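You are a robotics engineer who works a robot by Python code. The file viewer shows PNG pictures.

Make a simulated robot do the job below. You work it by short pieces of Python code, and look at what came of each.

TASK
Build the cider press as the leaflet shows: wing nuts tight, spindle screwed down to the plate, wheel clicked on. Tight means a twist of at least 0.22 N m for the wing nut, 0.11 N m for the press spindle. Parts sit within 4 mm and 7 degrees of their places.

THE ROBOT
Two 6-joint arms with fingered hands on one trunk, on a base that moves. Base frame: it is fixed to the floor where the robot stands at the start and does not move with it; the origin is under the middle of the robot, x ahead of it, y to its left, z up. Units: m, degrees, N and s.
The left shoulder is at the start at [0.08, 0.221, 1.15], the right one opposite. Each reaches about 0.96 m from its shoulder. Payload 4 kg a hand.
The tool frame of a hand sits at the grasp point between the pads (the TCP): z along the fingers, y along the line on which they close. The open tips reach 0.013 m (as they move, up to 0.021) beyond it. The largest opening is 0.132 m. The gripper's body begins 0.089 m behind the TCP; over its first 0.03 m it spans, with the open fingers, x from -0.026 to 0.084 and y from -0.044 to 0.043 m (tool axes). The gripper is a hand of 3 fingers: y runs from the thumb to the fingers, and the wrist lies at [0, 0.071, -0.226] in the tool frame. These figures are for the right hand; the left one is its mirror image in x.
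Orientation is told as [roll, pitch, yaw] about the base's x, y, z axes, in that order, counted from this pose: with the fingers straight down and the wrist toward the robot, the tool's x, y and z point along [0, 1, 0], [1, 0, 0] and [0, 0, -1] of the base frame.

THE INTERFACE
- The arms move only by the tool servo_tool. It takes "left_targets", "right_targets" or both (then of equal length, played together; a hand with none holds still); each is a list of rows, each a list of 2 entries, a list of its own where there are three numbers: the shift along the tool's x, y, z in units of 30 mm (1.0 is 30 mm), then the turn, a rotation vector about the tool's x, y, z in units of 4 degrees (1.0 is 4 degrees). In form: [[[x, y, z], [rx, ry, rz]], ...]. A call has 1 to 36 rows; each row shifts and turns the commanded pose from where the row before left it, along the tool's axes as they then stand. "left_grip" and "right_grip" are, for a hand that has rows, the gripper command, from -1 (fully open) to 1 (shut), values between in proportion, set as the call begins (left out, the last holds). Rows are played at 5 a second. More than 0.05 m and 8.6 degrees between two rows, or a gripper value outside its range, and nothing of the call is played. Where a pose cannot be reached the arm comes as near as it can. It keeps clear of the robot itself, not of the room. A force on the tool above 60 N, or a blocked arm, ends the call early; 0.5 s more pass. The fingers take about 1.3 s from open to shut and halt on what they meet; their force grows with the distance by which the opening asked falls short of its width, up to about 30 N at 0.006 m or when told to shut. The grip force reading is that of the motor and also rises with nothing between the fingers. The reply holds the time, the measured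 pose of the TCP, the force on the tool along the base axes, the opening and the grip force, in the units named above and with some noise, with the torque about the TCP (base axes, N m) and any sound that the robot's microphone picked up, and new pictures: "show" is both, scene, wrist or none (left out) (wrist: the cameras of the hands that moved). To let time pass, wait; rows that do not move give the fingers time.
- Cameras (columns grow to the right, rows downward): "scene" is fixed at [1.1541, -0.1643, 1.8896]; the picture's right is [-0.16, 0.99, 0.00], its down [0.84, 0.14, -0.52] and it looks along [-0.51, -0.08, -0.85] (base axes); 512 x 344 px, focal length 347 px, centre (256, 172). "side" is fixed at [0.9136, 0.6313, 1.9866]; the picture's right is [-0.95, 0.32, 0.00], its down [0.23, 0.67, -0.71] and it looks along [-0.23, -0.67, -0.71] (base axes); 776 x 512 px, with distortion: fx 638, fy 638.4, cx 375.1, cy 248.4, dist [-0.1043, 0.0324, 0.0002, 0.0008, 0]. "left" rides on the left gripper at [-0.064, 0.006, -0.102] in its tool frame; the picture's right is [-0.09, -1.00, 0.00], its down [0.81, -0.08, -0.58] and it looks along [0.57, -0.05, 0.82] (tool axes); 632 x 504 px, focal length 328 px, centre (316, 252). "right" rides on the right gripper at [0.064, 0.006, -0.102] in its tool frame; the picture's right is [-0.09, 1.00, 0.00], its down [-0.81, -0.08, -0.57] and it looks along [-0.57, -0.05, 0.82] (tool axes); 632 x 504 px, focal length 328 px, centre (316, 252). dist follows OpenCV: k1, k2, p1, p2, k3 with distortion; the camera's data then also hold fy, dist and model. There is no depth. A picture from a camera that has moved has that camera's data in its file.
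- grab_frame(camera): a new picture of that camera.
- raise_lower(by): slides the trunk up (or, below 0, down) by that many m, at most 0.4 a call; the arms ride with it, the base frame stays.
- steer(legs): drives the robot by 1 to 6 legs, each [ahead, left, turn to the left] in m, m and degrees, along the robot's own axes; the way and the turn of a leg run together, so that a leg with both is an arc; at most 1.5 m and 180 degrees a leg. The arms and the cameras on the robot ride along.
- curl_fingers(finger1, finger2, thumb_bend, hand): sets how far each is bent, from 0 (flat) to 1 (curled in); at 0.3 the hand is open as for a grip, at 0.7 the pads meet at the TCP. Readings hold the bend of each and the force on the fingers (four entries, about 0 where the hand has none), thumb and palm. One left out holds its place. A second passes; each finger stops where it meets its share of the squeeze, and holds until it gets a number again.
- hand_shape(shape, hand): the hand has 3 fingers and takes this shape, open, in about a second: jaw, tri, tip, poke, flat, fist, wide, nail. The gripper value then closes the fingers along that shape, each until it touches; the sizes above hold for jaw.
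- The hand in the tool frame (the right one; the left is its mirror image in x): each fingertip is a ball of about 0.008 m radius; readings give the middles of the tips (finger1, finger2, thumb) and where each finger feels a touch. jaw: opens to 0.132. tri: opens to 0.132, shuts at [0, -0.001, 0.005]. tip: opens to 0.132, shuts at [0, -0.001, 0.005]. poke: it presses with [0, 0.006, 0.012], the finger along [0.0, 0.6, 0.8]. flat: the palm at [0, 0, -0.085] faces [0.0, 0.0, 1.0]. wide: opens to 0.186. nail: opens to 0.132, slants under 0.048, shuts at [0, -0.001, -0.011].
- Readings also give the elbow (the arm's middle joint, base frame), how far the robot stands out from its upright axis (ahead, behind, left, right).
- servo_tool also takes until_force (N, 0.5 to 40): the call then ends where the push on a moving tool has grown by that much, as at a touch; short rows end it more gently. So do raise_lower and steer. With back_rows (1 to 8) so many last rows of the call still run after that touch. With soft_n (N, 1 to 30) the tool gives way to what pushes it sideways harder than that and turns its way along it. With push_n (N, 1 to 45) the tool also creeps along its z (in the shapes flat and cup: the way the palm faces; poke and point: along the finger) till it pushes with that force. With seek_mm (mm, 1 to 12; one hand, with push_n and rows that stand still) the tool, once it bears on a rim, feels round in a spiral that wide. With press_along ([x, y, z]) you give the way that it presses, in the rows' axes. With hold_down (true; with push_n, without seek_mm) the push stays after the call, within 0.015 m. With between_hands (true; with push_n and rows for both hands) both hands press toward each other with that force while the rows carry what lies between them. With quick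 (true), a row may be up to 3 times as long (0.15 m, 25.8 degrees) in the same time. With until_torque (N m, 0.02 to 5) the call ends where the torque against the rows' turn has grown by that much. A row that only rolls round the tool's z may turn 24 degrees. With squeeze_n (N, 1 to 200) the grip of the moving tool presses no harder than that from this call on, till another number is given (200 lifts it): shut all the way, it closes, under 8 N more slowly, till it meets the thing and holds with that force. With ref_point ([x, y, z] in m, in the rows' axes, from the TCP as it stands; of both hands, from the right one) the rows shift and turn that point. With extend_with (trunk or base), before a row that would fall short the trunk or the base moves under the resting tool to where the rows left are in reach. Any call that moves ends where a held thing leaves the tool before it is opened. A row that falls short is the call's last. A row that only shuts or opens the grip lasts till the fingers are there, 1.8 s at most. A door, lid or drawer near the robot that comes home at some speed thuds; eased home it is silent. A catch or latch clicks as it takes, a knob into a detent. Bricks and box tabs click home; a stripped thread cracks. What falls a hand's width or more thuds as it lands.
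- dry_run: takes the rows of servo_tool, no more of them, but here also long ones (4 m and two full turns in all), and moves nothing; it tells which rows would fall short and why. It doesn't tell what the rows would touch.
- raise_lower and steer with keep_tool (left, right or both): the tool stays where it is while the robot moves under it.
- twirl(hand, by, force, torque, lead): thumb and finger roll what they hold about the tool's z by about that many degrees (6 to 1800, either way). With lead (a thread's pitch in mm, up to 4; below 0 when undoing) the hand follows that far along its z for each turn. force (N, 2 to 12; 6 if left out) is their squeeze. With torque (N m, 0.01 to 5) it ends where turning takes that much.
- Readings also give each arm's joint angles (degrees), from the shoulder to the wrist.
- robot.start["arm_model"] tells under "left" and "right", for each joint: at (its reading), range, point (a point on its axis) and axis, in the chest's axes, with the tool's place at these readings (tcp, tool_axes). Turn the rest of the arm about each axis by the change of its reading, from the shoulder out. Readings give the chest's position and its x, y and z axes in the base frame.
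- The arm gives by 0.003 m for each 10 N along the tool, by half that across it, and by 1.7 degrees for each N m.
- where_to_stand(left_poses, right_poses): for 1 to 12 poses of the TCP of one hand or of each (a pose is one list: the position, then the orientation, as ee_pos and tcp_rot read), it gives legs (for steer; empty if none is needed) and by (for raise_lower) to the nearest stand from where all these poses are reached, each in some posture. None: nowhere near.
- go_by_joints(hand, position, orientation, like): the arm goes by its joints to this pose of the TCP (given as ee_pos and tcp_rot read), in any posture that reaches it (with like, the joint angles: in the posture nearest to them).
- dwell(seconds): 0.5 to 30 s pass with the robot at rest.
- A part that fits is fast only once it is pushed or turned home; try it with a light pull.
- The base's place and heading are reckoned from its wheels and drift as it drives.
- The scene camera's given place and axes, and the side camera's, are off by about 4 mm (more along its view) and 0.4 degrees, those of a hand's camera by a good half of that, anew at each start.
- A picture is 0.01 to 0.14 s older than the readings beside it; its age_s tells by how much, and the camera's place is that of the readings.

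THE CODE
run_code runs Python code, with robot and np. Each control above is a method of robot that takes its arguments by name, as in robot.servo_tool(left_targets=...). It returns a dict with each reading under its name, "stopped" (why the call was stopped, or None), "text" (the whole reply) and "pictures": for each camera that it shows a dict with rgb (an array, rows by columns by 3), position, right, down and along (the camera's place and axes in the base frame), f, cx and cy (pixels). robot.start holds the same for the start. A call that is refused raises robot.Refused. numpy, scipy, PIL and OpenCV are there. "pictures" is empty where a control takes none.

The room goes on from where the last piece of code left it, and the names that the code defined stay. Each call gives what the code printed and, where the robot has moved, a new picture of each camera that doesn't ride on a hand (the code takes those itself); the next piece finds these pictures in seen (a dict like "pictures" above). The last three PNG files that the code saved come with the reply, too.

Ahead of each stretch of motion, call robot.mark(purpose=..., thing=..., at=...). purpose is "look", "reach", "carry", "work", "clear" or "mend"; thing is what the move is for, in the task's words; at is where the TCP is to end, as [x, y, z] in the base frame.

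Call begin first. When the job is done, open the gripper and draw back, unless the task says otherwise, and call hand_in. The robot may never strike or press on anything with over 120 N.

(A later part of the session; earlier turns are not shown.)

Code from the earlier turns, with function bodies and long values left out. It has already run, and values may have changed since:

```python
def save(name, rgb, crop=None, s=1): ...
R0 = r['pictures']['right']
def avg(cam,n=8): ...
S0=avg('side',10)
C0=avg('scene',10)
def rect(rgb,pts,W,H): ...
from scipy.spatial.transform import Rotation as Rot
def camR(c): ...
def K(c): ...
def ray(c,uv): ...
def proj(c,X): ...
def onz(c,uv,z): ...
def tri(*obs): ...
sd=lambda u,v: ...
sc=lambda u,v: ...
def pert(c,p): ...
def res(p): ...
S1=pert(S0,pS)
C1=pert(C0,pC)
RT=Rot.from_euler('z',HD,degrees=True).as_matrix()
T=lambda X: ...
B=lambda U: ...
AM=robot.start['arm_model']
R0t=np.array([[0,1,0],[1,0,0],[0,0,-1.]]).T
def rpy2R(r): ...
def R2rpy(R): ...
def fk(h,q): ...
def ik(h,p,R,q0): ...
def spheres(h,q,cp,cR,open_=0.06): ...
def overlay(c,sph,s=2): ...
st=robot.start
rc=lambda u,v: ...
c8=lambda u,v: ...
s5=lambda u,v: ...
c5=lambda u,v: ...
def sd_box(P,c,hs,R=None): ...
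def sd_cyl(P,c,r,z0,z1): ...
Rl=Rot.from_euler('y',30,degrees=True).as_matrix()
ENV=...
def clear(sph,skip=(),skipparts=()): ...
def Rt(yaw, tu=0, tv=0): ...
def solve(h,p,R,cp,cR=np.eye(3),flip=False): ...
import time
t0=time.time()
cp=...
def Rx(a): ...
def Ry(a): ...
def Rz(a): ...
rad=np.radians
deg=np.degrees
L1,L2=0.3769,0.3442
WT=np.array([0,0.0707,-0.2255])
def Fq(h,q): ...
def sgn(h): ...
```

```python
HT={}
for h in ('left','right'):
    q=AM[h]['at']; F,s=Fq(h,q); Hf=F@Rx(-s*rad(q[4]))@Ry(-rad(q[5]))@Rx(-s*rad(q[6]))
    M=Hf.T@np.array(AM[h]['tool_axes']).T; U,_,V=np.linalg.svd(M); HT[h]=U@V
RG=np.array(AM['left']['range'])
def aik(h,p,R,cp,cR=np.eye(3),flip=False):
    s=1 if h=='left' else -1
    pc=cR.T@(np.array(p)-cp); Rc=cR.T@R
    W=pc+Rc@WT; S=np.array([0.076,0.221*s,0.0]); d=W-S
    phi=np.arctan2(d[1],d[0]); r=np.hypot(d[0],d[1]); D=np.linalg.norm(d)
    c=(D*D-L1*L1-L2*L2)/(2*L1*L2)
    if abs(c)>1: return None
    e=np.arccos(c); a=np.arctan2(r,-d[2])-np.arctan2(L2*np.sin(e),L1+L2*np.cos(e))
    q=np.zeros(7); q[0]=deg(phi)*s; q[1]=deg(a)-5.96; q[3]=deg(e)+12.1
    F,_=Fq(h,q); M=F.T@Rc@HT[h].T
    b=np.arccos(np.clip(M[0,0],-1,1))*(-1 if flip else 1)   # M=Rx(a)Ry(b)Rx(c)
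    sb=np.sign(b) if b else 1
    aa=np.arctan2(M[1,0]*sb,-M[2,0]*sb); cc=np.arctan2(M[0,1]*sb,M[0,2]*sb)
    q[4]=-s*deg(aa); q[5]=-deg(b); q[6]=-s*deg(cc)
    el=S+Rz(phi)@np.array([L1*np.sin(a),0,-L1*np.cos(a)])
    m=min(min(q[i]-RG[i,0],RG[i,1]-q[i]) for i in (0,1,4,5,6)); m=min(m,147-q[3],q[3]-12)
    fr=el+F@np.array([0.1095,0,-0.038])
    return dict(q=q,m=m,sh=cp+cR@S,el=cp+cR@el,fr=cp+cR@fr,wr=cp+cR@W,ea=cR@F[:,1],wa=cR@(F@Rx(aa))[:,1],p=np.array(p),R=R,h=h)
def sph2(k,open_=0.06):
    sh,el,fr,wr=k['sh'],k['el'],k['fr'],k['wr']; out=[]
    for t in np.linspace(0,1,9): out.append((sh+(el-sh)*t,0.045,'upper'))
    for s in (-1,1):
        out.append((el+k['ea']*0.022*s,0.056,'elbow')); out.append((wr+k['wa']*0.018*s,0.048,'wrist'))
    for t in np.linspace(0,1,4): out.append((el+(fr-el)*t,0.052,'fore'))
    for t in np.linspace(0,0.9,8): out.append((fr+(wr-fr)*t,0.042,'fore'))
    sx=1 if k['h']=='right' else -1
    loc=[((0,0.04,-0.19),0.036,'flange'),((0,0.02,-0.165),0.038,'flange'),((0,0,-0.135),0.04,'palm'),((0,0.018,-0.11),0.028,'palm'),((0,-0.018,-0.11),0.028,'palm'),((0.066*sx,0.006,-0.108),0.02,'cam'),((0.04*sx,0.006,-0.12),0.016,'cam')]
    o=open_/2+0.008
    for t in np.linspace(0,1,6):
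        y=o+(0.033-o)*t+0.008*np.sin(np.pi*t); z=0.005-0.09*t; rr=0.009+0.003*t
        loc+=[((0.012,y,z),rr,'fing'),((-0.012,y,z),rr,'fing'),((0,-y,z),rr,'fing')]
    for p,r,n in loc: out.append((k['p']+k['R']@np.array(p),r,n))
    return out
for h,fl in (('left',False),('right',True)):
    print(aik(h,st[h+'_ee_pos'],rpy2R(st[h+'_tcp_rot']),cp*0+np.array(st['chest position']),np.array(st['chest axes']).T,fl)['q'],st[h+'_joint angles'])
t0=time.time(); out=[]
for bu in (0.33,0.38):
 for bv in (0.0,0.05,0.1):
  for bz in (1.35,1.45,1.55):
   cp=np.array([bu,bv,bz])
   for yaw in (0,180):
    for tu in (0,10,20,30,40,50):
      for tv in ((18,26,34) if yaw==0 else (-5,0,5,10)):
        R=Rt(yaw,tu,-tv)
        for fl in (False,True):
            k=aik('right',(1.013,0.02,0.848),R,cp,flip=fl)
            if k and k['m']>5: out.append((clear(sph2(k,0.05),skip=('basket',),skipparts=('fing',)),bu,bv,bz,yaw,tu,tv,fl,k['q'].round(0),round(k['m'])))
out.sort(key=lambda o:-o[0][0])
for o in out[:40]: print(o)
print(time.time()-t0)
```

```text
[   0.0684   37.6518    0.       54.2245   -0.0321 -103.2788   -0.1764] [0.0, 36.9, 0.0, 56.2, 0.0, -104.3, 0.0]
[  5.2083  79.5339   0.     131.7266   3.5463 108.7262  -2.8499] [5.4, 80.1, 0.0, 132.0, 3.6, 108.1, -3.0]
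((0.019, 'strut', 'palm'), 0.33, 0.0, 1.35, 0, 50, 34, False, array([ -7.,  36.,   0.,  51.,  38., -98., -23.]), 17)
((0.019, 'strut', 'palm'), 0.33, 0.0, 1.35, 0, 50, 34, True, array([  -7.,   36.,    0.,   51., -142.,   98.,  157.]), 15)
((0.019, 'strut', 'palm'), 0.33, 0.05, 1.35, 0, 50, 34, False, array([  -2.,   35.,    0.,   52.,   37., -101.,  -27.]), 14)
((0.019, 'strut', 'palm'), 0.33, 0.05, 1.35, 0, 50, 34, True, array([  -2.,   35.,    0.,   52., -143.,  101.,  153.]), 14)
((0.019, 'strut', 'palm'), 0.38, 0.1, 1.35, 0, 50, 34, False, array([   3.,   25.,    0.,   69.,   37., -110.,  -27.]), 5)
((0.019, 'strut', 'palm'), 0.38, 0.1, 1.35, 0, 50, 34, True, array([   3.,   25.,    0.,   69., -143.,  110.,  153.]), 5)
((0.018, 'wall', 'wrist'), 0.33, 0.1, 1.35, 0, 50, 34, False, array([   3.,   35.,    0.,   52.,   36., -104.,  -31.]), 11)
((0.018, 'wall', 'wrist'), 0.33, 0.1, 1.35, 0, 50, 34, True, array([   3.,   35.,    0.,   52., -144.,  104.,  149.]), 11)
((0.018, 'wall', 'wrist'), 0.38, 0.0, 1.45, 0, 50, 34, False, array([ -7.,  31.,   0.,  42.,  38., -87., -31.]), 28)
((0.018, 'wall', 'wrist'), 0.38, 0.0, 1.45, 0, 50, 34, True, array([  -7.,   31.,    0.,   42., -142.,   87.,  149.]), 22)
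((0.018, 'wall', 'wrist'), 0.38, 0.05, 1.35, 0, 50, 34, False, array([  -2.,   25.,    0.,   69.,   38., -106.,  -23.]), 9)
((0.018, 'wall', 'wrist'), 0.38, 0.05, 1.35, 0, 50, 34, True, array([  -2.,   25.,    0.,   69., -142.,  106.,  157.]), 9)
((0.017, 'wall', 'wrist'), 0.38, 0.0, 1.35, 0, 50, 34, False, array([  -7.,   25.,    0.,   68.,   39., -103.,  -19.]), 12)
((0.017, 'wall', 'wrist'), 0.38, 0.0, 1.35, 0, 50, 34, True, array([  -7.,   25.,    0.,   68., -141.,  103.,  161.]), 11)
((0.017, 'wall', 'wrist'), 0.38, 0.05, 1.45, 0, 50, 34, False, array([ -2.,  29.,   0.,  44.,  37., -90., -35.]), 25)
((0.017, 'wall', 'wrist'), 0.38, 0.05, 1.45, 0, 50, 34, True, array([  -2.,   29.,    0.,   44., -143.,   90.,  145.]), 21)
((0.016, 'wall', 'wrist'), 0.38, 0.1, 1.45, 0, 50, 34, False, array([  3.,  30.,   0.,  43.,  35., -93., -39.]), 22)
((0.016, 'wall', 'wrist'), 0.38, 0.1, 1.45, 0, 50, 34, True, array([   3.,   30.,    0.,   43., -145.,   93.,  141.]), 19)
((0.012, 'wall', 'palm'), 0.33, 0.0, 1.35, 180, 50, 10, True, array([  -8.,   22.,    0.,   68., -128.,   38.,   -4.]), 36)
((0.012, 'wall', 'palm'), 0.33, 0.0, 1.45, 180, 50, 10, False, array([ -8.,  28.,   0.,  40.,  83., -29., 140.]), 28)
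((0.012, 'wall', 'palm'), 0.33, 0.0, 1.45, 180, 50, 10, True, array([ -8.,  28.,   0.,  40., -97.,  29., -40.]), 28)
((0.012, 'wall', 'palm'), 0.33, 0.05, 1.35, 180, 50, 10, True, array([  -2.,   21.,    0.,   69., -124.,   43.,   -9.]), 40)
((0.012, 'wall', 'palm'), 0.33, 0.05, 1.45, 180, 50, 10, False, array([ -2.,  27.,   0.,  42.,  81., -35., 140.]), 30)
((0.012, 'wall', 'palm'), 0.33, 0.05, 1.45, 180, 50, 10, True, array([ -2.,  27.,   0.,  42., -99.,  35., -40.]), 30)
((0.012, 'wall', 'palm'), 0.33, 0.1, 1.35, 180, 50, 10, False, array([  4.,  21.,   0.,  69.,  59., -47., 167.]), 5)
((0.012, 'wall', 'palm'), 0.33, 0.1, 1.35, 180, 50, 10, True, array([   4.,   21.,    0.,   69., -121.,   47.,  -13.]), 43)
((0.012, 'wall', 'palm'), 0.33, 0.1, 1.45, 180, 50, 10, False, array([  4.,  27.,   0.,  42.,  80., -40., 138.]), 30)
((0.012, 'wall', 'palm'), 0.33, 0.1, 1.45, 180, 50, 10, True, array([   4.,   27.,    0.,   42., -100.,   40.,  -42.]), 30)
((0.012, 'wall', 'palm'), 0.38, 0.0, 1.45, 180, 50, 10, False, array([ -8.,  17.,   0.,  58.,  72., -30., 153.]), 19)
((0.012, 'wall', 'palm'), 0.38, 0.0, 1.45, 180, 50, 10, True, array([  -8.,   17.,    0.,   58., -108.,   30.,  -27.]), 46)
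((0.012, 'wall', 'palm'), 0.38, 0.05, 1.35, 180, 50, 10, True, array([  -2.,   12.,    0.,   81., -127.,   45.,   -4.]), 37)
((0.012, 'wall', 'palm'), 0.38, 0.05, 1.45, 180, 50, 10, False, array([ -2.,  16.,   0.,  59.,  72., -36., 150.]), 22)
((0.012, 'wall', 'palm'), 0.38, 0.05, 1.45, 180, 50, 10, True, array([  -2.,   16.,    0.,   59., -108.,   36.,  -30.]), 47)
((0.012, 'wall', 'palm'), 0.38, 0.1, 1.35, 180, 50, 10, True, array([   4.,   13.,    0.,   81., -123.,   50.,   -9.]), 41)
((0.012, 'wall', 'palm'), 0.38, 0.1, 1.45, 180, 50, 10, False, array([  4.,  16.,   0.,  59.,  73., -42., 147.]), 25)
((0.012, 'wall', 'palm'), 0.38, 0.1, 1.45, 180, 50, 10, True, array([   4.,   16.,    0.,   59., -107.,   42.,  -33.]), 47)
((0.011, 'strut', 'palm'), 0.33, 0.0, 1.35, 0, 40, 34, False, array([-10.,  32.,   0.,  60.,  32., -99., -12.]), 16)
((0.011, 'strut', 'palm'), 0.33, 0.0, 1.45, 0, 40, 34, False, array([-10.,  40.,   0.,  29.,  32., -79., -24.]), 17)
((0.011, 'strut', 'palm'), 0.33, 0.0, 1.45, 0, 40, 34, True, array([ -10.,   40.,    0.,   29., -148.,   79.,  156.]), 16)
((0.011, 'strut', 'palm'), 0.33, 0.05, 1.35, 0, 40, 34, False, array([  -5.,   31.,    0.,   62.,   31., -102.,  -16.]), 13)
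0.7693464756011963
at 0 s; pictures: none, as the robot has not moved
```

```python
ENV['leaf2']=lambda P:sd_box(P,(0.923,-0.465,0.971),(0.004,0.21,0.151),Rl)
ENV['beam']=lambda P:sd_box(P,(1.015,0.022,0.845),(0.018,0.13,0.011))
out=[]
for bu,bv in ((0.23,0.08),(0.23,0.0),(0.28,0.0),(0.28,0.08)):
  for bz in (1.3,1.4):
   cp=np.array([bu,bv,bz])
   for off in (0,0.02,0.04):
    for tu in (25,30,35,40,45):
      for tv in (6,10):
        R=Rt(180,tu,-tv)
        for fl in (False,True):
            k=aik('right',(1.013,0.022-off,0.848),R,cp,flip=fl)
            k2=aik('right',(0.621,0.203-off,1.10),R,np.array([bu,bv,1.55]),flip=fl)
            if k and k['m']>0:
                c=clear(sph2(k,0.05),skip=('basket',),skipparts=('fing',))
                if c[0]>0.004: out.append((c,bu,bv,bz,off,tu,tv,fl,k['q'].round(0),round(k['m']),k2['q'].round(0),round(k2['m'])))
out.sort(key=lambda o:-o[0][0])
for o in out[:45]: print(o)
```

```text
26.,  62., -31., 146.]), 14, array([ -39.,  -14.,    0.,  126.,   -9.,  -53., -129.]), 21)
((0.015, 'wall', 'palm'), 0.23, 0.08, 1.4, 0.04, 35, 10, True, array([   1.,   45.,    0.,   26., -118.,   31.,  -34.]), 14, array([-39., -14.,   0., 126., 171.,  53.,  51.]), -7)
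((0.015, 'wall', 'palm'), 0.23, 0.0, 1.4, 0.04, 35, 10, False, array([ -7.,  49.,   0.,  19.,  64., -23., 147.]), 7, array([ -50.,   -6.,    0.,  118.,  -20.,  -56., -117.]), 29)
((0.015, 'wall', 'palm'), 0.23, 0.0, 1.4, 0.04, 35, 10, True, array([  -7.,   49.,    0.,   19., -116.,   23.,  -33.]), 7, array([-50.,  -6.,   0., 118., 160.,  56.,  63.]), 4)
((0.015, 'leaf', 'wrist'), 0.28, 0.0, 1.4, 0.04, 35, 10, True, array([  -8.,   31.,    0.,   52., -140.,   32.,   -7.]), 24, array([-57., -10.,   0., 122., 153.,  59.,  70.]), 11)
((0.015, 'wall', 'palm'), 0.28, 0.08, 1.4, 0.04, 35, 10, False, array([  1.,  30.,   0.,  54.,  47., -38., 164.]), 8, array([ -47.,  -20.,    0.,  131.,  -18.,  -53., -120.]), 16)
((0.015, 'wall', 'palm'), 0.28, 0.08, 1.4, 0.04, 35, 10, True, array([   1.,   30.,    0.,   54., -133.,   38.,  -16.]), 31, array([-47., -20.,   0., 131., 162.,  53.,  60.]), 2)
((0.014, 'leaf', 'wrist'), 0.23, 0.08, 1.3, 0.04, 35, 10, True, array([   1.,   38.,    0.,   56., -142.,   46.,   -5.]), 22, array([-39., -14.,   0., 126., 171.,  53.,  51.]), -7)
((0.014, 'wall', 'palm'), 0.23, 0.08, 1.3, 0.04, 40, 10, False, array([  2.,  39.,   0.,  53.,  47., -46., 171.]), 1, array([ -36.,  -16.,    0.,  126.,   -3.,  -47., -131.]), 21)
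((0.014, 'wall', 'palm'), 0.23, 0.08, 1.3, 0.04, 40, 10, True, array([   2.,   39.,    0.,   53., -133.,   46.,   -9.]), 31, array([-36., -16.,   0., 126., 177.,  47.,  49.]), -13)
((0.014, 'wall', 'palm'), 0.23, 0.0, 1.3, 0.04, 40, 10, True, array([  -5.,   39.,    0.,   52., -139.,   40.,   -2.]), 25, array([-48.,  -8.,   0., 118., 164.,  50.,  63.]), 0)
((0.014, 'wall', 'palm'), 0.28, 0.0, 1.4, 0.04, 40, 10, False, array([ -6.,  32.,   0.,  48.,  52., -32., 165.]), 7, array([ -55.,  -13.,    0.,  123.,  -24.,  -52., -109.]), 24)
((0.014, 'wall', 'palm'), 0.28, 0.0, 1.4, 0.04, 40, 10, True, array([  -6.,   32.,    0.,   48., -128.,   32.,  -15.]), 36, array([-55., -13.,   0., 123., 156.,  52.,  71.]), 8)
((0.014, 'leaf', 'wrist'), 0.28, 0.08, 1.3, 0.04, 35, 10, True, array([   1.,   28.,    0.,   73., -145.,   51.,    0.]), 19, array([-47., -20.,   0., 131., 162.,  53.,  60.]), 2)
((0.014, 'wall', 'palm'), 0.28, 0.08, 1.3, 0.04, 40, 10, True, array([   2.,   29.,    0.,   70., -138.,   51.,   -3.]), 26, array([-44., -23.,   0., 130., 168.,  47.,  59.]), -4)
((0.014, 'wall', 'palm'), 0.28, 0.08, 1.4, 0.04, 40, 10, False, array([  2.,  31.,   0.,  50.,  57., -39., 157.]), 15, array([ -44.,  -23.,    0.,  130.,  -12.,  -47., -121.]), 17)
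((0.014, 'wall', 'palm'), 0.28, 0.08, 1.4, 0.04, 40, 10, True, array([   2.,   31.,    0.,   50., -123.,   39.,  -23.]), 38, array([-44., -23.,   0., 130., 168.,  47.,  59.]), -4)
((0.013, 'wall', 'palm'), 0.23, 0.08, 1.3, 0.04, 45, 10, False, array([  3.,  40.,   0.,  49.,  55., -46., 166.]), 6, array([ -34.,  -18.,    0.,  125.,    4.,  -42., -134.]), 22)
((0.013, 'wall', 'palm'), 0.23, 0.08, 1.3, 0.04, 45, 10, True, array([   3.,   40.,    0.,   49., -125.,   46.,  -14.]), 37, array([ -34.,  -18.,    0.,  125., -176.,   42.,   46.]), -12)
((0.013, 'leaf', 'wrist'), 0.23, 0.0, 1.3, 0.04, 35, 10, True, array([  -7.,   39.,    0.,   55., -148.,   41.,    3.]), 16, array([-50.,  -6.,   0., 118., 160.,  56.,  63.]), 4)
((0.013, 'wall', 'palm'), 0.23, 0.0, 1.3, 0.04, 45, 10, True, array([  -4.,   40.,    0.,   49., -130.,   40.,   -8.]), 34, array([-46., -10.,   0., 118., 168.,  44.,  63.]), -4)
((0.013, 'wall', 'palm'), 0.28, 0.0, 1.4, 0.04, 45, 10, False, array([ -4.,  33.,   0.,  44.,  64., -33., 156.]), 16, array([ -53.,  -15.,    0.,  122.,  -21.,  -46., -107.]), 25)
((0.013, 'wall', 'palm'), 0.28, 0.0, 1.4, 0.04, 45, 10, True, array([  -4.,   33.,    0.,   44., -116.,   33.,  -24.]), 32, array([-53., -15.,   0., 122., 159.,  46.,  73.]), 5)
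((0.013, 'wall', 'palm'), 0.28, 0.08, 1.3, 0.04, 45, 10, True, array([   4.,   29.,    0.,   67., -130.,   50.,   -7.]), 34, array([-41., -24.,   0., 129., 174.,  40.,  56.]), -10)
((0.013, 'wall', 'palm'), 0.28, 0.08, 1.4, 0.04, 45, 10, False, array([  4.,  33.,   0.,  44.,  66., -40., 150.]), 22, array([ -41.,  -24.,    0.,  129.,   -6.,  -40., -124.]), 18)
((0.013, 'wall', 'palm'), 0.28, 0.08, 1.4, 0.04, 45, 10, True, array([   4.,   33.,    0.,   44., -114.,   40.,  -30.]), 32, array([-41., -24.,   0., 129., 174.,  40.,  56.]), -10)
((0.012, 'beam', 'cam'), 0.23, 0.08, 1.3, 0.02, 40, 10, True, array([   0.,   39.,    0.,   53., -135.,   44.,   -7.]), 29, array([-40., -14.,   0., 124., 173.,  48.,  53.]), -9)
((0.012, 'leaf', 'wrist'), 0.23, 0.0, 1.3, 0.02, 40, 10, True, array([  -7.,   40.,    0.,   51., -141.,   39.,    0.]), 23, array([-50.,  -5.,   0., 116., 161.,  51.,  66.]), 3)
((0.012, 'beam', 'cam'), 0.28, 0.0, 1.4, 0.02, 40, 10, False, array([ -8.,  32.,   0.,  47.,  50., -30., 167.]), 5, array([ -57.,  -10.,    0.,  120.,  -26.,  -53., -106.]), 27)
((0.012, 'beam', 'cam'), 0.28, 0.0, 1.4, 0.02, 40, 10, True, array([  -8.,   32.,    0.,   47., -130.,   30.,  -13.]), 34, array([-57., -10.,   0., 120., 154.,  53.,  74.]), 10)
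((0.012, 'leaf', 'wrist'), 0.28, 0.08, 1.3, 0.02, 40, 10, True, array([   0.,   29.,    0.,   70., -139.,   49.,   -1.]), 25, array([-47., -20.,   0., 129., 164.,  48.,  63.]), 0)
((0.012, 'beam', 'cam'), 0.28, 0.08, 1.4, 0.02, 40, 10, False, array([  0.,  31.,   0.,  50.,  55., -37., 159.]), 13, array([ -47.,  -20.,    0.,  129.,  -16.,  -48., -117.]), 18)
((0.012, 'beam', 'cam'), 0.28, 0.08, 1.4, 0.02, 40, 10, True, array([   0.,   31.,    0.,   50., -125.,   37.,  -21.]), 38, array([-47., -20.,   0., 129., 164.,  48.,  63.]), 0)
((0.01, 'mill', 'elbow'), 0.28, 0.0, 1.3, 0.02, 40, 10, True, array([  -8.,   30.,    0.,   69., -146.,   44.,    7.]), 18, array([-57., -10.,   0., 120., 154.,  53.,  74.]), 10)
((0.009, 'wall', 'palm'), 0.23, 0.08, 1.3, 0.04, 35, 6, True, array([   1.,   41.,    0.,   53., -143.,   48.,   -2.]), 21, array([-38., -13.,   0., 126., 174.,  57.,  50.]), -10)
((0.009, 'wall', 'palm'), 0.23, 0.0, 1.3, 0.04, 35, 6, True, array([  -7.,   42.,    0.,   51., -149.,   44.,    5.]), 15, array([-48.,  -4.,   0., 118., 164.,  60.,  61.]), 0)
((0.009, 'wall', 'palm'), 0.28, 0.0, 1.3, 0.04, 35, 6, False, array([  -7.,   31.,    0.,   69.,   27.,  -50., -169.]), 3, array([ -55.,   -9.,    0.,  122.,  -22.,  -62., -112.]), 25)
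((0.009, 'wall', 'palm'), 0.28, 0.0, 1.3, 0.04, 35, 6, True, array([  -7.,   31.,    0.,   69., -153.,   50.,   11.]), 11, array([-55.,  -9.,   0., 122., 158.,  62.,  68.]), 6)
((0.009, 'wall', 'palm'), 0.28, 0.0, 1.4, 0.04, 35, 6, True, array([  -7.,   33.,    0.,   49., -143.,   35.,   -3.]), 21, array([-55.,  -9.,   0., 122., 158.,  62.,  68.]), 6)
((0.009, 'wall', 'palm'), 0.28, 0.08, 1.3, 0.04, 35, 6, True, array([   1.,   31.,    0.,   70., -147.,   54.,    3.]), 17, array([-45., -19.,   0., 131., 167.,  57.,  58.]), -3)
((0.009, 'wall', 'palm'), 0.28, 0.08, 1.4, 0.04, 35, 6, False, array([  1.,  32.,   0.,  51.,  44., -40., 168.]), 4, array([ -45.,  -19.,    0.,  131.,  -13.,  -57., -122.]), 16)
((0.009, 'wall', 'palm'), 0.28, 0.08, 1.4, 0.04, 35, 6, True, array([   1.,   32.,    0.,   51., -136.,   40.,  -12.]), 28, array([-45., -19.,   0., 131., 167.,  57.,  58.]), -3)
((0.008, 'wall', 'palm'), 0.23, 0.08, 1.3, 0.02, 40, 6, True, array([   0.,   41.,    0.,   50., -137.,   47.,   -4.]), 27, array([-38., -13.,   0., 124., 177.,  52.,  52.]), -13)
((0.008, 'wall', 'palm'), 0.23, 0.08, 1.3, 0.04, 40, 6, True, array([   2.,   41.,    0.,   50., -136.,   48.,   -6.]), 28, array([ -35.,  -15.,    0.,  125., -180.,   52.,   48.]), -16)
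((0.008, 'wall', 'palm'), 0.23, 0.0, 1.3, 0.02, 40, 6, True, array([  -7.,   42.,    0.,   48., -142.,   41.,    3.]), 22, array([-49.,  -4.,   0., 116., 166.,  54.,  64.]), -2)
at 0 s; pictures: none, as the robot has not moved
```

```python
def yawrange(h,p,cp,flip,op=0.08,skip=(),tu=0,tv=0):
    s=''
    for yaw in range(-180,180,15):
        k=aik(h,p,Rt(yaw,tu,tv),cp,flip=flip)
        if k and k['m']>6:
            c=clear(sph2(k,op),skip=skip)
            s+=f" {yaw}({k['m']:.0f},{c[0]*1000:.0f})" if c[0]>0.005 else ''
    return s
bu,bv=0.24,0.19
for n,h,p,bzs,op,sk in [('cup','left',(0.471,0.514,0.868),(1.5,),0.08,()),('ring','left',(0.496,0.2046,0.89),(1.5,),0.07,()),
 ('strainer','right',(0.967,-0.157,0.855),(1.3,1.38),0.08,()),('ring','right',(0.496,0.2046,0.91),(1.38,1.5),0.07,()),
 ('pan','right',(0.557,-0.107,0.85),(1.4,1.55),0.18,()),('ped','right',(0.621,0.203,0.945),(1.4,1.55),0.17,('ped',)),
 ('basket','right',(0.831,-0.163,0.92),(1.4,1.5),0.135,('basket',)),('bask on','right',(0.621,0.203,1.02),(1.5,1.58),0.13,()),('bask over','right',(0.56,0.12,1.2),(1.58,),0.13,()),
 ('plate','right',(0.56,-0.6,0.86),(1.4,1.5),0.05,()),
 ('sleeve','left',(0.725,0.448,0.9),(1.5,1.58),0.04,()),('rodL','left',(0.621,0.311,1.18),(1.58,),0.03,('rods',)),('rodR','left',(0.621,0.094,1.18),(1.58,),0.03,('rods',)),('rodR low','left',(0.621,0.094,1.06),(1.58,),0.03,('rods',)),
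 ('nut2','left',(0.6,0.517,0.85),(1.58,),0.05,()),('spindle','left',(0.816,0.465,0.945),(1.58,),0.05,('spindle',)),('top','left',(0.621,0.203,1.21),(1.58,),0.03,()),('wheel','left',(0.968,0.47,0.86),(1.38,),0.05,('spindle',))]:
    for bz in bzs: print(n,bz,yawrange(h,p,np.array([bu,bv,bz]),h=='right',op,sk))
for off in (0.02,0.04):
  for tu in (35,40,45):
    for bz in (1.3,1.38):
        R=Rt(180,tu,-10); k=aik('right',(1.013,0.022-off,0.848),R,np.array([bu,bv,bz]),flip=True); k2=aik('right',(0.621,0.203-off,1.10),R,np.array([bu,bv,1.55]),flip=True)
        print(off,tu,bz,k['q'].round(),clear(sph2(k,0.05),skip=('basket',),skipparts=('fing',)),k2['q'].round())
```

```text
cup 1.5  -180(28,44) -165(26,44) -135(19,44) -120(27,44) -105(28,44) -90(29,44) -75(26,44) -60(16,44) -45(8,44) 120(12,44) 135(21,44) 150(30,44) 165(29,44)
ring 1.5  75(33,15) 90(31,27) 105(30,26) 120(11,14)
strainer 1.3  -150(12,16) -135(19,6)
strainer 1.38  -150(15,16) -135(21,6)
ring 1.38  -90(12,26) -75(14,14)
ring 1.5  -90(14,26) -75(20,14)
pan 1.4  -165(12,26) -150(19,26) -135(22,26) -120(13,26) 75(6,26) 90(16,26) 105(21,26) 120(17,26) 135(9,26)
pan 1.55  -180(8,26) -165(19,26) -150(24,26) -135(25,26) -120(24,26) -105(22,26) -90(14,26) -75(7,26) 45(10,26) 60(17,26) 75(23,26) 90(25,26) 105(25,26) 120(23,26) 135(16,26)
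ped 1.4  -180(11,14) 150(9,38) 165(17,23)
ped 1.55  -180(13,14) -60(19,11) -45(10,11) 120(10,18) 135(19,32) 150(23,38) 165(20,23)
basket 1.4  -150(14,53) -135(20,39) -120(15,25) -105(7,13) 75(7,7) 90(15,7) 105(21,6) 120(14,17) 135(6,30)
basket 1.5  -165(7,65) -150(16,53) -135(21,39) -120(24,25) -105(20,13) -90(12,6) 60(11,16) 75(19,7) 90(24,7) 105(21,6) 120(16,17) 135(8,30)
bask on 1.5  -180(11,17) -105(11,18) -90(19,17) -75(12,18) 150(12,39) 165(19,25)
bask on 1.58  -180(12,17) -105(12,18) -90(19,17) -75(22,18) -60(13,30) 135(13,46) 150(22,39) 165(19,25)
bask over 1.58 
plate 1.4  -180(23,36) -165(24,36) -150(22,36) 15(22,29) 30(24,14) 45(23,8) 150(12,36) 165(19,36)
plate 1.5  60(18,36) 75(20,31) 90(9,29) 135(8,36) 150(19,36) 165(19,36)
sleeve 1.5  -150(26,31) -135(43,33) -120(36,30) -105(27,24) -90(18,25) -75(9,27) 90(11,24) 105(20,25) 120(30,31) 135(39,41) 150(38,41) 165(20,33)
sleeve 1.58  -165(9,27) -150(32,31) -135(51,32) -120(47,32) -105(37,28) -90(28,29) -75(20,32) -60(13,40) -45(7,39) 60(8,35) 75(15,28) 90(22,24) 105(31,25) 120(40,31) 135(50,41) 150(45,41) 165(25,33)
rodL 1.58  -165(7,236) -150(9,236) 120(8,236) 135(6,236)
rodR 1.58  -180(14,236) -165(7,237) 75(8,236) 90(15,236) 105(18,236) 150(6,236) 165(19,236)
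rodR low 1.58  -180(31,117) -165(23,118) -150(14,117) 45(7,116) 60(15,116) 75(24,116) 90(32,116) 105(25,116) 120(8,116) 150(11,116) 165(27,116)
nut2 1.58  -180(34,26) -150(13,26) -135(41,26) -120(50,26) -105(52,26) -90(41,26) -75(32,26) -60(23,26) -45(16,26) -30(10,26) 60(7,26) 75(12,26) 90(18,26) 105(26,26) 120(34,26) 135(44,26) 150(52,26) 165(50,26)
spindle 1.58  -150(27,77) -135(45,69) -120(45,65) -105(36,64) -90(28,63) -75(20,65) -60(13,58) -45(8,52) 60(9,64) 75(14,71) 90(21,67) 105(29,65) 120(38,66) 135(47,71) 150(42,79) 165(23,88)
top 1.58  -180(11,118) 105(9,107) 120(11,107) 165(8,114)
wheel 1.38  -150(24,14) 105(20,8) 120(32,16) 135(39,28) 150(37,36) 165(19,36)
0.02 35 1.3 [   9.   37.    0.   57. -135.   52.  -13.] (-0.004, 'leaf', 'wrist') [ -23.  -24.    0.  133. -171.   51.   31.]
0.02 35 1.38 [   9.   41.    0.   37. -123.   41.  -31.] (0.0, 'leaf', 'wrist') [ -23.  -24.    0.  133. -171.   51.   31.]
0.02 40 1.3 [  11.   39.    0.   53. -128.   52.  -17.] (0.012, 'beam', 'cam') [ -19.  -25.    0.  132. -162.   47.   26.]
0.02 40 1.38 [  11.   45.    0.   29. -113.   42.  -39.] (0.012, 'beam', 'cam') [ -19.  -25.    0.  132. -162.   47.   26.]
0.02 45 1.3 [  12.   40.    0.   48. -121.   52.  -21.] (0.004, 'beam', 'cam') [ -15.  -25.    0.  130. -151.   45.   19.]
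Traceback (most recent call last):
  File "code12", line 23, in <module>
    print(off,tu,bz,k['q'].round(),clear(sph2(k,0.05),skip=('basket',),skipparts=('fing',)),k2['q'].round())
                    ~^^^^^
TypeError: 'NoneType' object is not subscriptable
at 0 s; pictures: none, as the robot has not moved
```

```python
def best(h,ps,stand,flip,yaws,dyaw=0,tilts=((0,0),)):
    bu,bv,hd=stand; cR=Rz(rad(hd)); b=(-99,None)
    for yaw in yaws:
      for tu,tv in tilts:
        ms=[];zs=[]
        for i,(p,op,sk) in enumerate(ps):
            mm=(-99,0)
            for bz in (1.3,1.37,1.44,1.51,1.58):
                k=aik(h,p,Rt(yaw+(dyaw if i else 0),tu,tv),np.array([bu,bv,bz]),cR,flip)
                if k and k['m']>mm[0] and k['m']>0:
                    if clear(sph2(k,op),skip=sk,skipparts=('fing',))[0]>0.008: mm=(k['m'],bz)
            ms.append(mm[0]);zs.append(mm[1])
            if mm[0]<0: break
        if min(ms)>b[0]: b=(round(min(ms)),yaw,tu,tv,zs)
    return b
YR=range(-165,-30,15); YL=list(range(-165,-45,15))+list(range(60,181,15))
t0=time.time()
for stand in [(0.24,0.19,0),(0.2,0.15,20),(0.17,0.15,25),(0.17,0.08,30),(0.17,0.22,30),(0.14,0.15,35)]:
    print(stand)
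    print('  cup',best('left',[((0.471,0.514,0.868),0.08,()),((0.496,0.2046,0.89),0.07,())],stand,False,[-105,-90,-75,75,90,105]),
     'str',best('right',[((0.967,-0.157,0.855),0.08,())],stand,True,YR),best('right',[((0.496,0.2046,0.91),0.07,())],stand,True,YR),
     'pan',best('right',[((0.557,-0.107,0.85),0.18,()),((0.621,0.203,0.945),0.17,('ped',))],stand,True,YR,90))
    print('  bask',best('right',[((0.831,-0.163,0.92),0.135,('basket',))],stand,True,YR),best('right',[((0.621,0.203,1.07),0.13,())],stand,True,YR),
     'plate',best('right',[((0.56,-0.6,0.86),0.05,())],stand,True,list(YR)+[-180,165]),
     'beam',best('right',[((1.013,-0.008,0.848),0.05,('basket',)),((0.621,0.173,1.14),0.04,('rods',))],stand,True,[180],0,[(35,-10),(40,-10),(45,-10)]))
    print('  rodL',best('left',[((0.621,0.311,1.18),0.03,('rods',))],stand,False,YL),'top',best('left',[((0.621,0.203,1.21),0.03,())],stand,False,YL),
     'spin',best('left',[((0.816,0.465,0.945),0.05,('spindle',))],stand,False,YL),'wheel',best('left',[((0.968,0.47,0.86),0.05,('spindle',))],stand,False,YL),
     'wheel tilt',best('left',[((0.968,0.47,0.86),0.05,('spindle',)),((0.621,0.203,1.2),0.03,())],stand,False,[-90,90],0,[(0,-20),(0,-30)]))
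print(time.time()-t0)
```

```text
(0.24, 0.19, 0)
  cup (15, 105, 0, 0, [1.58, 1.58]) str (20, -135, 0, 0, [1.37]) (24, -60, 0, 0, [1.58]) pan (23, -150, 0, 0, [1.58, 1.58])
  bask (25, -120, 0, 0, [1.58]) (19, -90, 0, 0, [1.58]) plate (24, -165, 0, 0, [1.37]) beam (15, 180, 45, -10, [1.3, 1.58])
  rodL (9, -150, 0, 0, [1.58]) top (11, 120, 0, 0, [1.58]) spin (47, 135, 0, 0, [1.58]) wheel (41, 135, 0, 0, [1.37]) wheel tilt (6, 90, 0, -20, [1.44, 1.58])
(0.2, 0.15, 20)
  cup (20, 105, 0, 0, [1.58, 1.58]) str (23, -135, 0, 0, [1.44]) (24, -45, 0, 0, [1.58]) pan (24, -150, 0, 0, [1.58, 1.58])
  bask (25, -120, 0, 0, [1.58]) (17, -75, 0, 0, [1.58]) plate (12, 165, 0, 0, [1.37]) beam (12, 180, 45, -10, [1.3, 1.58])
  rodL (18, 135, 0, 0, [1.58]) top (14, 120, 0, 0, [1.58]) spin (42, -135, 0, 0, [1.51]) wheel (-99, None) wheel tilt (4, 90, 0, -30, [1.3, 1.58])
(0.17, 0.15, 25)
  cup (23, 105, 0, 0, [1.58, 1.58]) str (20, -135, 0, 0, [1.37]) (24, -60, 0, 0, [1.58]) pan (22, -150, 0, 0, [1.58, 1.58])
  bask (25, -120, 0, 0, [1.58]) (19, -90, 0, 0, [1.58]) plate (8, -135, 0, 0, [1.37]) beam (13, 180, 45, -10, [1.3, 1.58])
  rodL (20, 135, 0, 0, [1.58]) top (18, -165, 0, 0, [1.58]) spin (39, -135, 0, 0, [1.44]) wheel (-99, None) wheel tilt (-99, None)
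(0.17, 0.08, 30)
  cup (25, -105, 0, 0, [1.58, 1.58]) str (21, -135, 0, 0, [1.44]) (24, -45, 0, 0, [1.58]) pan (24, -150, 0, 0, [1.58, 1.58])
  bask (24, -105, 0, 0, [1.58]) (21, -75, 0, 0, [1.58]) plate (5, -105, 0, 0, [1.44]) beam (-99, None)
  rodL (19, 150, 0, 0, [1.58]) top (18, 135, 0, 0, [1.58]) spin (36, 150, 0, 0, [1.3]) wheel (-99, None) wheel tilt (-99, None)
(0.17, 0.22, 30)
  cup (30, 105, 0, 0, [1.58, 1.58]) str (23, -135, 0, 0, [1.37]) (25, -75, 0, 0, [1.58]) pan (14, -150, 0, 0, [1.44, 1.58])
  bask (25, -135, 0, 0, [1.58]) (18, -105, 0, 0, [1.58]) plate (-99, None) beam (12, 180, 45, -10, [1.3, 1.58])
  rodL (20, -165, 0, 0, [1.58]) top (22, 120, 0, 0, [1.58]) spin (41, -135, 0, 0, [1.37]) wheel (-99, None) wheel tilt (-99, None)
(0.14, 0.15, 35)
  cup (28, 105, 0, 0, [1.58, 1.58]) str (22, -135, 0, 0, [1.37]) (24, -60, 0, 0, [1.58]) pan (19, -150, 0, 0, [1.58, 1.58])
  bask (25, -120, 0, 0, [1.58]) (21, -90, 0, 0, [1.58]) plate (-99, None) beam (13, 180, 45, -10, [1.3, 1.58])
  rodL (24, -150, 0, 0, [1.58]) top (21, -165, 0, 0, [1.58]) spin (26, 150, 0, 0, [1.3]) wheel (-99, None) wheel tilt (-99, None)
2.4047043323516846
at 0 s; pictures: none, as the robot has not moved
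```

```python
from scipy.interpolate import PchipInterpolator, CubicSpline
from scipy.spatial.transform import RotationSpline, Slerp
LAST=dict(robot.start)
def upd(r):
    for k,v in r.items():
        if k not in('pictures',): LAST[k]=v
    return r
def pose(h,r=None):
    r=r or LAST
    return T(r[h+'_ee_pos']), RT.T@rpy2R(r[h+'_tcp_rot'])
def chest(r=None):
    r=r or LAST
    M=np.array(r['chest axes']).T; U,_,V=np.linalg.svd(M)
    return T(r['chest position']), RT.T@(U@V)
def ypr(R):  # table frame: roll,pitch,yaw
    return R2rpy(R).round(2)
def path(p0,R0_,wps,step=0.035,dstep=6.5,n=None,rnd=0.04,ease=True):
    """wps: list of (p,R). Polyline with rounded corners, eased speed."""
    Ps=[np.array(p0,float)]+[np.array(w[0],float) for w in wps]; Rs=[R0_]+[w[1] for w in wps]
    rs=Rot.from_matrix(np.array(Rs))
    seg=[max(np.linalg.norm(Ps[i+1]-Ps[i])/step,deg((rs[i+1]*rs[i].inv()).magnitude())/dstep,1e-6) for i in range(len(wps))]
    s=np.r_[0,np.cumsum(seg)]; Ltot=s[-1]
    if n is None: n=int(np.ceil(Ltot+(1.5 if ease and Ltot>1 else 0)))
    n=max(n,1)
    w=np.ones(n)
    if ease and n>=4: w[0]=0.55; w[-1]=0.35; w[-2]=0.75
    tt=np.cumsum(w)/w.sum()*Ltot
    sl=Slerp(s,rs); Pa=np.array(Ps); out=[]
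    hw=rnd/step
    for t in tt:
        t=min(t,Ltot); k=min(hw,t,Ltot-t); ts=np.clip(t+np.linspace(-k,k,9),0,Ltot)
        p=np.array([np.interp(ts,s,Pa[:,j]).mean() for j in range(3)]); out.append((p,sl(ts).mean().as_matrix()))
    return out
def torows(p0,R0_,pts):
    rows=[];p,R=np.array(p0),R0_
    for q,S in pts:
        rows.append([[float(x) for x in R.T@(q-p)/0.03],[float(x) for x in deg(Rot.from_matrix(R.T@S).as_rotvec())/4]]); p,R=q,S
    return rows
FLIP={'left':False,'right':True}
def check(h,pts,cp=None,cR=None,op=0.08,skip=(),skipparts=(),verbose=False,env=True):
    if cp is None: cp,cR=chest()
    worst=(9,);mm=99;qp=None;dq=0
    for i,(p,R) in enumerate(pts):
        k=aik(h,p,R,cp,cR,FLIP[h])
        if k is None: print('  unreachable row',i); continue
        c=clear(sph2(k,op),skip=skip,skipparts=skipparts) if env else (9,)
        if verbose: print(i,p.round(3),k['q'].round(),round(k['m']),c)
        if c[0]<worst[0]: worst=c+(i,)
        mm=min(mm,k['m'])
        if qp is not None: dq=max(dq,np.abs(k['q']-qp).max())
        qp=k['q']
    print(h,'rows',len(pts),'margin %.0f'%mm,'max dq %.0f'%dq,'clear',worst,'q end',qp.round())
STAND=np.array([0.24,0.19])
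# ready poses, given at the final stand; moved to the present stand
def tonow(p,R):
    return T(np.array(p)-np.r_[STAND,0]), RT.T@R
cp,cR=chest(); cp=cp+[0,0,0.4]
pl,Rl_=pose('left'); pr,Rr_=pose('right'); pl=pl+[0,0,.4]; pr=pr+[0,0,.4]
wl=[tonow((0.72,0.50,1.03),Rt(65,0,-12)),tonow((0.49,0.52,1.02),Rt(135))]
wr=[tonow((0.56,-0.12,1.40),Rt(-60)),tonow((0.72,-0.12,1.17),Rt(-130))]
ptl=path(pl,Rl_,wl,n=24); ptr=path(pr,Rr_,wr,n=24)
check('left',ptl,cp,cR,0.13,verbose=True); check('right',ptr,cp,cR,0.13,verbose=True)
```

```text
0 [0.305 0.686 1.019] [   1.   36.    0.   58.    2. -106.    2.] 9 (0.227, 'table', 'fing')
1 [0.284 0.674 1.02 ] [   2.   32.    0.   64.    5. -110.    7.] 5 (0.237, 'table', 'fing')
2 [0.263 0.663 1.021] [   3.   29.    0.   70.    8. -113.   12.] 2 (0.249, 'table', 'fing')
3 [0.242 0.651 1.022] [   5.   26.    0.   75.   11. -116.   18.] -1 (0.262, 'table', 'fing')
4 [0.221 0.64  1.023] [   7.   23.    0.   80.   15. -118.   23.] -3 (0.275, 'table', 'fing')
5 [0.2   0.628 1.024] [   8.   20.    0.   84.   19. -120.   29.] -5 (0.289, 'table', 'fing')
6 [0.179 0.616 1.025] [  10.   17.    0.   88.   22. -121.   34.] -6 (0.302, 'table', 'fing')
7 [0.158 0.605 1.026] [  13.   15.    0.   92.   26. -122.   39.] -7 (0.316, 'table', 'fing')
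8 [0.137 0.593 1.027] [  15.   12.    0.   95.   29. -123.   45.] -8 (0.33, 'table', 'fing')
9 [0.116 0.582 1.028] [  18.    9.    0.   99.   33. -124.   50.] -9 (0.344, 'table', 'fing')
10 [0.096 0.57  1.029] [  20.    7.    0.  102.   36. -124.   55.] -9 (0.357, 'table', 'fing')
11 [0.079 0.557 1.029] [  22.    4.    0.  105.   38. -123.   59.] -8 (0.367, 'table', 'fing')
12 [0.064 0.544 1.029] [  24.    1.    0.  108.   40. -122.   64.] -7 (0.375, 'table', 'fing')
13 [0.049 0.53  1.028] [  26.   -2.    0.  112.   41. -120.   69.] -5 (0.382, 'table', 'fing')
14 [0.035 0.516 1.027] [  28.   -5.    0.  114.   41. -118.   73.] -3 (0.39, 'table', 'fing')
15 [0.021 0.503 1.026] [  30.   -8.    0.  117.   42. -116.   77.] -1 (0.398, 'table', 'fing')
16 [0.006 0.489 1.025] [  32.  -11.    0.  120.   42. -114.   80.] 1 (0.407, 'table', 'fing')
17 [-0.008  0.476  1.024] [  35.  -14.    0.  122.   43. -113.   83.] 2 (0.416, 'table', 'fing')
18 [-0.023  0.462  1.024] [  38.  -17.    0.  125.   43. -111.   86.] 4 (0.426, 'table', 'fing')
19 [-0.037  0.448  1.023] [  41.  -20.    0.  127.   42. -109.   88.] 6 (0.436, 'table', 'fing')
20 [-0.051  0.435  1.022] [  44.  -23.    0.  128.   42. -108.   90.] 7 (0.447, 'table', 'fing')
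21 [-0.066  0.421  1.021] [  48.  -25.    0.  130.   42. -106.   92.] 9 (0.459, 'table', 'fing')
22 [-0.076  0.411  1.02 ] [  51.  -27.    0.  131.   42. -106.   93.] 9 (0.469, 'table', 'fing')
23 [-0.082  0.406  1.02 ] [  53.  -28.    0.  132.   41. -105.   93.] 10 (0.473, 'table', 'fing')
left rows 24 margin -9 max dq 6 clear (0.227, 'table', 'fing', 0) q end [  53.  -28.    0.  132.   41. -105.   93.]
0 [0.345 0.019 1.596] [  7.  77.   0. 133.   3. 110.  -2.] 5 (0.35, 'rods', 'elbow')
1 [0.355 0.021 1.576] [ 10.  74.   0. 134.   1. 112.  -1.] 3 (0.322, 'rods', 'elbow')
2 [0.365 0.022 1.556] [ 13.  70.   0. 136.  -1. 115.   1.] 0 (0.296, 'rods', 'elbow')
3 [0.375 0.024 1.537] [ 15.  66.   0. 137.  -4. 118.   2.] -3 (0.271, 'rods', 'elbow')
4 [0.385 0.025 1.517] [ 18.  62.   0. 138.  -6. 121.   3.] -6 (0.248, 'rods', 'elbow')
5 [0.395 0.027 1.497] [ 20.  58.   0. 138.  -9. 124.   4.] -9 (0.228, 'rods', 'elbow')
6 [0.405 0.028 1.477] [ 22.  54.   0. 139. -13. 127.   4.] -12 (0.212, 'rods', 'elbow')
7 [0.415 0.03  1.457] [ 24.  50.   0. 139. -17. 131.   4.] -16 (0.199, 'rods', 'elbow')
8 [0.425 0.031 1.438] [ 26.  46.   0. 139. -21. 135.   3.] -20 (0.189, 'rods', 'elbow')
9 [0.435 0.033 1.418] [ 27.  43.   0. 139. -27. 138.   1.] -23 (0.182, 'rods', 'elbow')
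10 [0.445 0.038 1.398] [ 28.  39.   0. 139. -34. 142.  -2.] -27 (0.18, 'rods', 'elbow')
11 [0.454 0.045 1.379] [ 28.  36.   0. 139. -43. 144.  -6.] -29 (0.181, 'rods', 'elbow')
12 [0.462 0.055 1.36 ] [ 28.  33.   0. 138. -53. 146. -12.] -31 (0.186, 'rods', 'elbow')
13 [0.471 0.065 1.342] [ 28.  30.   0. 137. -65. 147. -19.] -32 (0.193, 'rods', 'elbow')
14 [0.48  0.075 1.323] [ 28.  27.   0. 136. -78. 147. -27.] -32 (0.201, 'rods', 'elbow')
15 [0.489 0.084 1.304] [ 27.  24.   0. 135. -89. 145. -34.] -30 (0.19, 'rods', 'fing')
16 [0.497 0.094 1.285] [  27.   22.    0.  134. -100.  143.  -40.] -28 (0.17, 'rods', 'fing')
17 [0.506 0.104 1.266] [  26.   19.    0.  132. -109.  139.  -45.] -24 (0.151, 'rods', 'fing')
18 [0.515 0.114 1.247] [  26.   17.    0.  131. -117.  135.  -48.] -20 (0.131, 'rods', 'fing')
19 [0.523 0.124 1.228] [  25.   15.    0.  129. -123.  130.  -49.] -15 (0.112, 'rods', 'fing')
20 [0.532 0.133 1.21 ] [  24.   14.    0.  127. -129.  124.  -50.] -9 (0.093, 'rods', 'fing')
21 [0.541 0.143 1.191] [  23.   12.    0.  125. -134.  119.  -50.] -4 (0.074, 'rods', 'fing')
22 [0.547 0.151 1.177] [  22.   11.    0.  123. -137.  114.  -49.] 1 (0.061, 'rods', 'fing')
23 [0.55  0.154 1.17 ] [  22.   11.    0.  123. -139.  112.  -48.] 3 (0.055, 'rods', 'fing')
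right rows 24 margin -32 max dq 12 clear (0.055, 'rods', 'fing', 23) q end [  22.   11.    0.  123. -139.  112.  -48.]
at 0 s; pictures: none, as the robot has not moved
```

```python
def afk(h,q,cp,cR):
    s=1 if h=='left' else -1
    F,_=Fq(h,q); a=rad(q[1]+5.96); e=rad(q[3]-12.1)
    W=np.array([0.076,0.221*s,0])+Rz(rad(q[0])*s)@np.array([L1*np.sin(a)+L2*np.sin(a+e),0,-L1*np.cos(a)-L2*np.cos(a+e)])
    Rc=F@Rx(-s*rad(q[4]))@Ry(-rad(q[5]))@Rx(-s*rad(q[6]))@HT[h]
    return cp+cR@(W-Rc@WT), cR@Rc
def jpath(h,p0,R0_,wps,cp,cR,n):
    qs=[aik(h,p0,R0_,cp,cR,FLIP[h])['q']]+[ (aik(h,w[0],w[1],cp,cR,FLIP[h])['q'] if isinstance(w,tuple) else np.array(w,float)) for w in wps]
    qs=np.array(qs); s=np.r_[0,np.cumsum(np.linalg.norm(np.diff(qs,axis=0),axis=1)+1e-6)]
    f=PchipInterpolator(s,qs)
    w=np.ones(n); w[0]=.55; w[-1]=.35; w[-2]=.75
    return [afk(h,f(t),cp,cR) for t in np.cumsum(w)/w.sum()*s[-1]]
def rowmax(rows): 
    a=np.array(rows); return round(np.linalg.norm(a[:,0],axis=1).max()*0.03,4), round(np.linalg.norm(a[:,1],axis=1).max()*4,2)
wl=[tonow((0.49,0.52,1.02),Rt(155))]
wr=[tonow((0.80,-0.14,1.16),Rt(-140))]
ptl=jpath('left',pl,Rl_,wl,cp,cR,28); ptr=jpath('right',pr,Rr_,wr,cp,cR,28)
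check('left',ptl,cp,cR,0.13); check('right',ptr,cp,cR,0.13,verbose=True)
print(rowmax(torows(pl,Rl_,ptl)),rowmax(torows(pr,Rr_,ptr)))
# sweep during the drive
for f in np.linspace(0,1,6):
    c2=np.r_[STAND*f,cp[2]]; cR2=Rz(rad(48.5*(1-f)))
    print(round(f,1),[clear(sph2(aik(h,*afk(h,aik(h,*pt[-1],cp,cR,FLIP[h])['q'],c2,cR2),c2,cR2,FLIP[h]),0.13)) for h,pt in (('left',ptl),('right',ptr))])
```

```text
left rows 28 margin 12 max dq 4 clear (0.226, 'table', 'fing', 0) q end [ 53. -32.   0. 134.  39. -91. 107.]
0 [0.334 0.026 1.605] [  6.  78.   0. 131.   0. 109.  -4.] 6 (0.358, 'rods', 'elbow')
1 [0.324 0.043 1.603] [  6.  76.   0. 130.  -5. 108.  -5.] 7 (0.343, 'rods', 'elbow')
2 [0.317 0.06  1.602] [  7.  74.   0. 129. -11. 108.  -7.] 7 (0.328, 'rods', 'elbow')
3 [0.312 0.079 1.601] [  7.  71.   0. 129. -16. 108.  -8.] 7 (0.314, 'rods', 'elbow')
4 [0.309 0.099 1.6  ] [  8.  69.   0. 128. -22. 108. -10.] 7 (0.299, 'rods', 'elbow')
5 [0.309 0.121 1.598] [  8.  67.   0. 127. -27. 107. -12.] 8 (0.286, 'rods', 'elbow')
6 [0.312 0.142 1.595] [  9.  65.   0. 126. -33. 107. -13.] 8 (0.272, 'rods', 'elbow')
7 [0.317 0.164 1.592] [  9.  62.   0. 125. -39. 107. -15.] 8 (0.259, 'rods', 'elbow')
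8 [0.325 0.186 1.587] [ 10.  60.   0. 124. -44. 107. -16.] 8 (0.247, 'rods', 'elbow')
9 [0.336 0.207 1.58 ] [ 10.  58.   0. 123. -50. 106. -18.] 9 (0.235, 'rods', 'elbow')
10 [0.349 0.228 1.571] [ 11.  56.   0. 122. -55. 106. -19.] 9 (0.225, 'rods', 'elbow')
11 [0.365 0.247 1.559] [ 12.  53.   0. 122. -61. 106. -21.] 9 (0.215, 'rods', 'elbow')
12 [0.382 0.265 1.546] [ 12.  51.   0. 121. -67. 106. -23.] 9 (0.206, 'rods', 'elbow')
13 [0.401 0.28  1.529] [ 13.  49.   0. 120. -72. 105. -24.] 10 (0.198, 'rods', 'elbow')
14 [0.421 0.294 1.51 ] [ 13.  46.   0. 119. -78. 105. -26.] 10 (0.192, 'rods', 'elbow')
15 [0.442 0.304 1.489] [ 14.  44.   0. 118. -83. 105. -27.] 10 (0.187, 'rods', 'elbow')
16 [0.464 0.312 1.466] [ 14.  42.   0. 117. -89. 105. -29.] 10 (0.183, 'rods', 'elbow')
17 [0.486 0.316 1.44 ] [ 15.  40.   0. 116. -94. 104. -30.] 11 (0.182, 'rods', 'elbow')
18 [0.507 0.317 1.412] [  15.   37.    0.  115. -100.  104.  -32.] 11 (0.181, 'rods', 'elbow')
19 [0.527 0.315 1.383] [  16.   35.    0.  115. -106.  104.  -34.] 11 (0.183, 'rods', 'elbow')
20 [0.546 0.309 1.352] [  17.   33.    0.  114. -111.  104.  -35.] 11 (0.184, 'rods', 'fore')
21 [0.563 0.3   1.32 ] [  17.   31.    0.  113. -117.  103.  -37.] 12 (0.175, 'rods', 'fing')
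22 [0.579 0.287 1.288] [  18.   28.    0.  112. -122.  103.  -38.] 12 (0.155, 'rods', 'fing')
23 [0.592 0.27  1.256] [  18.   26.    0.  111. -128.  103.  -40.] 12 (0.144, 'rods', 'fing')
24 [0.603 0.251 1.224] [  19.   24.    0.  110. -134.  103.  -41.] 12 (0.11, 'rods', 'fing')
25 [0.612 0.228 1.193] [  19.   21.    0.  109. -139.  102.  -43.] 13 (0.071, 'rods', 'fing')
26 [0.617 0.21  1.17 ] [  20.   20.    0.  109. -143.  102.  -44.] 13 (0.047, 'rods', 'fing')
27 [0.618 0.201 1.16 ] [  20.   19.    0.  108. -145.  102.  -45.] 13 (0.038, 'rods', 'fing')
right rows 28 margin 6 max dq 6 clear (0.038, 'rods', 'fing', 27) q end [  20.   19.    0.  108. -145.  102.  -45.]
(np.float64(0.026), np.float64(5.97)) (np.float64(0.0393), np.float64(6.62))
0.0 [(0.481, 'table', 'fing'), (0.039, 'rods', 'fing')]
0.2 [(0.373, 'table', 'fing'), (0.052, 'rods', 'fing')]
0.4 [(0.277, 'table', 'fing'), (0.119, 'rods', 'fing')]
0.6 [(0.211, 'table', 'fing'), (0.118, 'leaf', 'fing')]
0.8 [(0.197, 'table', 'fing'), (0.094, 'leaf', 'fing')]
1.0 [(0.173, 'rods', 'fing'), (0.089, 'leaf', 'fing')]
at 0 s; pictures: none, as the robot has not moved
```

```python
def brief(r,hs=('left','right')):
    if r.get('stopped'): print('STOPPED:',r['stopped'])
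    for h in hs:
        p,R=pose(h,r); print(h,'T',p.round(4),ypr(R),'F',T(r[h+'_contact_force']).round(1),'M',T(r[h+'_moment']).round(3),'w',r[h+'_width'],'gf',r[h+'_finger_force'],'q',np.round(r[h+'_joint angles']).astype(int))
    extra=[l for l in r['text'].split('\n') if not any(l.startswith(s) for s in ('left_','right_','clock','trunk','robot x','stands','chest'))]
    if extra: print(extra)
robot.mark(purpose='reach',thing='juice cup',at=list(B((0.471,0.514,0.868))))
r=upd(robot.raise_lower(by=0.4)); brief(r)
cp,cR=chest(); pl,Rl_=pose('left'); pr,Rr_=pose('right')
wr=[tonow((0.82,-0.14,1.18),Rt(-140))]
ptl=jpath('left',pl,Rl_,wl,cp,cR,26); ptr=jpath('right',pr,Rr_,wr,cp,cR,26)
check('left',ptl,op=0.13); check('right',ptr,op=0.13)
rl,rr=torows(pl,Rl_,ptl),torows(pr,Rr_,ptr); print(rowmax(rl),rowmax(rr))
print(robot.dry_run(left_targets=rl,right_targets=rr)['text'])
```

```text
left T [0.3181 0.6906 0.9596] [ -0.  -28.5  48.6] F [-0.2  0.7  0.3] M [ 0.02   0.022 -0.02 ] w 0.132 gf 0.1 q [   0   37    0   57    0 -105    0]
right T [0.3403 0.0197 1.5473] [-0.   0.1 48.5] F [0.2 0.2 0.2] M [-0.013 -0.015  0.   ] w 0.1316 gf 0.0 q [  5  80   0 132   4 108  -3]
["right hand out of reach, approached as far as the arm can: row 1 (row 1: the arm would meet the robot's body; short by 0.06 m and 0.0 degrees)"]
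left rows 26 margin 3 max dq 5 clear (0.192, 'table', 'fing', 0) q end [  53.  -30.    0.  144.   40. -100.  114.]
right rows 26 margin 5 max dq 6 clear (0.053, 'rods', 'fing', 25) q end [  19.   29.    0.  109. -144.  110.  -38.]
(np.float64(0.0274), np.float64(6.69)) (np.float64(0.0369), np.float64(6.74))
left hand would fall short: row 23, 24, 25, 26 (row 23: the arm would meet the robot's body; short by 0.011 m and 3.0 degrees; no clear posture reaches the last pose from here; it does with the base -0.1 m ahead and 0.0 to the left; it does with the tool turned by [-6.0, -14.0, 0.0] degrees about the base axes; with extend_with the robot looks for a place from which the rows are in reach)
left fingertips at the last pose, as now bent (base frame): [[0.187, 0.374, 1.015], [0.177, 0.353, 1.015], [0.317, 0.3, 1.017]]
right fingertips at the last pose, as now bent (base frame): [[0.529, -0.387, 1.176], [0.514, -0.369, 1.176], [0.636, -0.282, 1.177]]
at 5 s; pictures: scene, side
```

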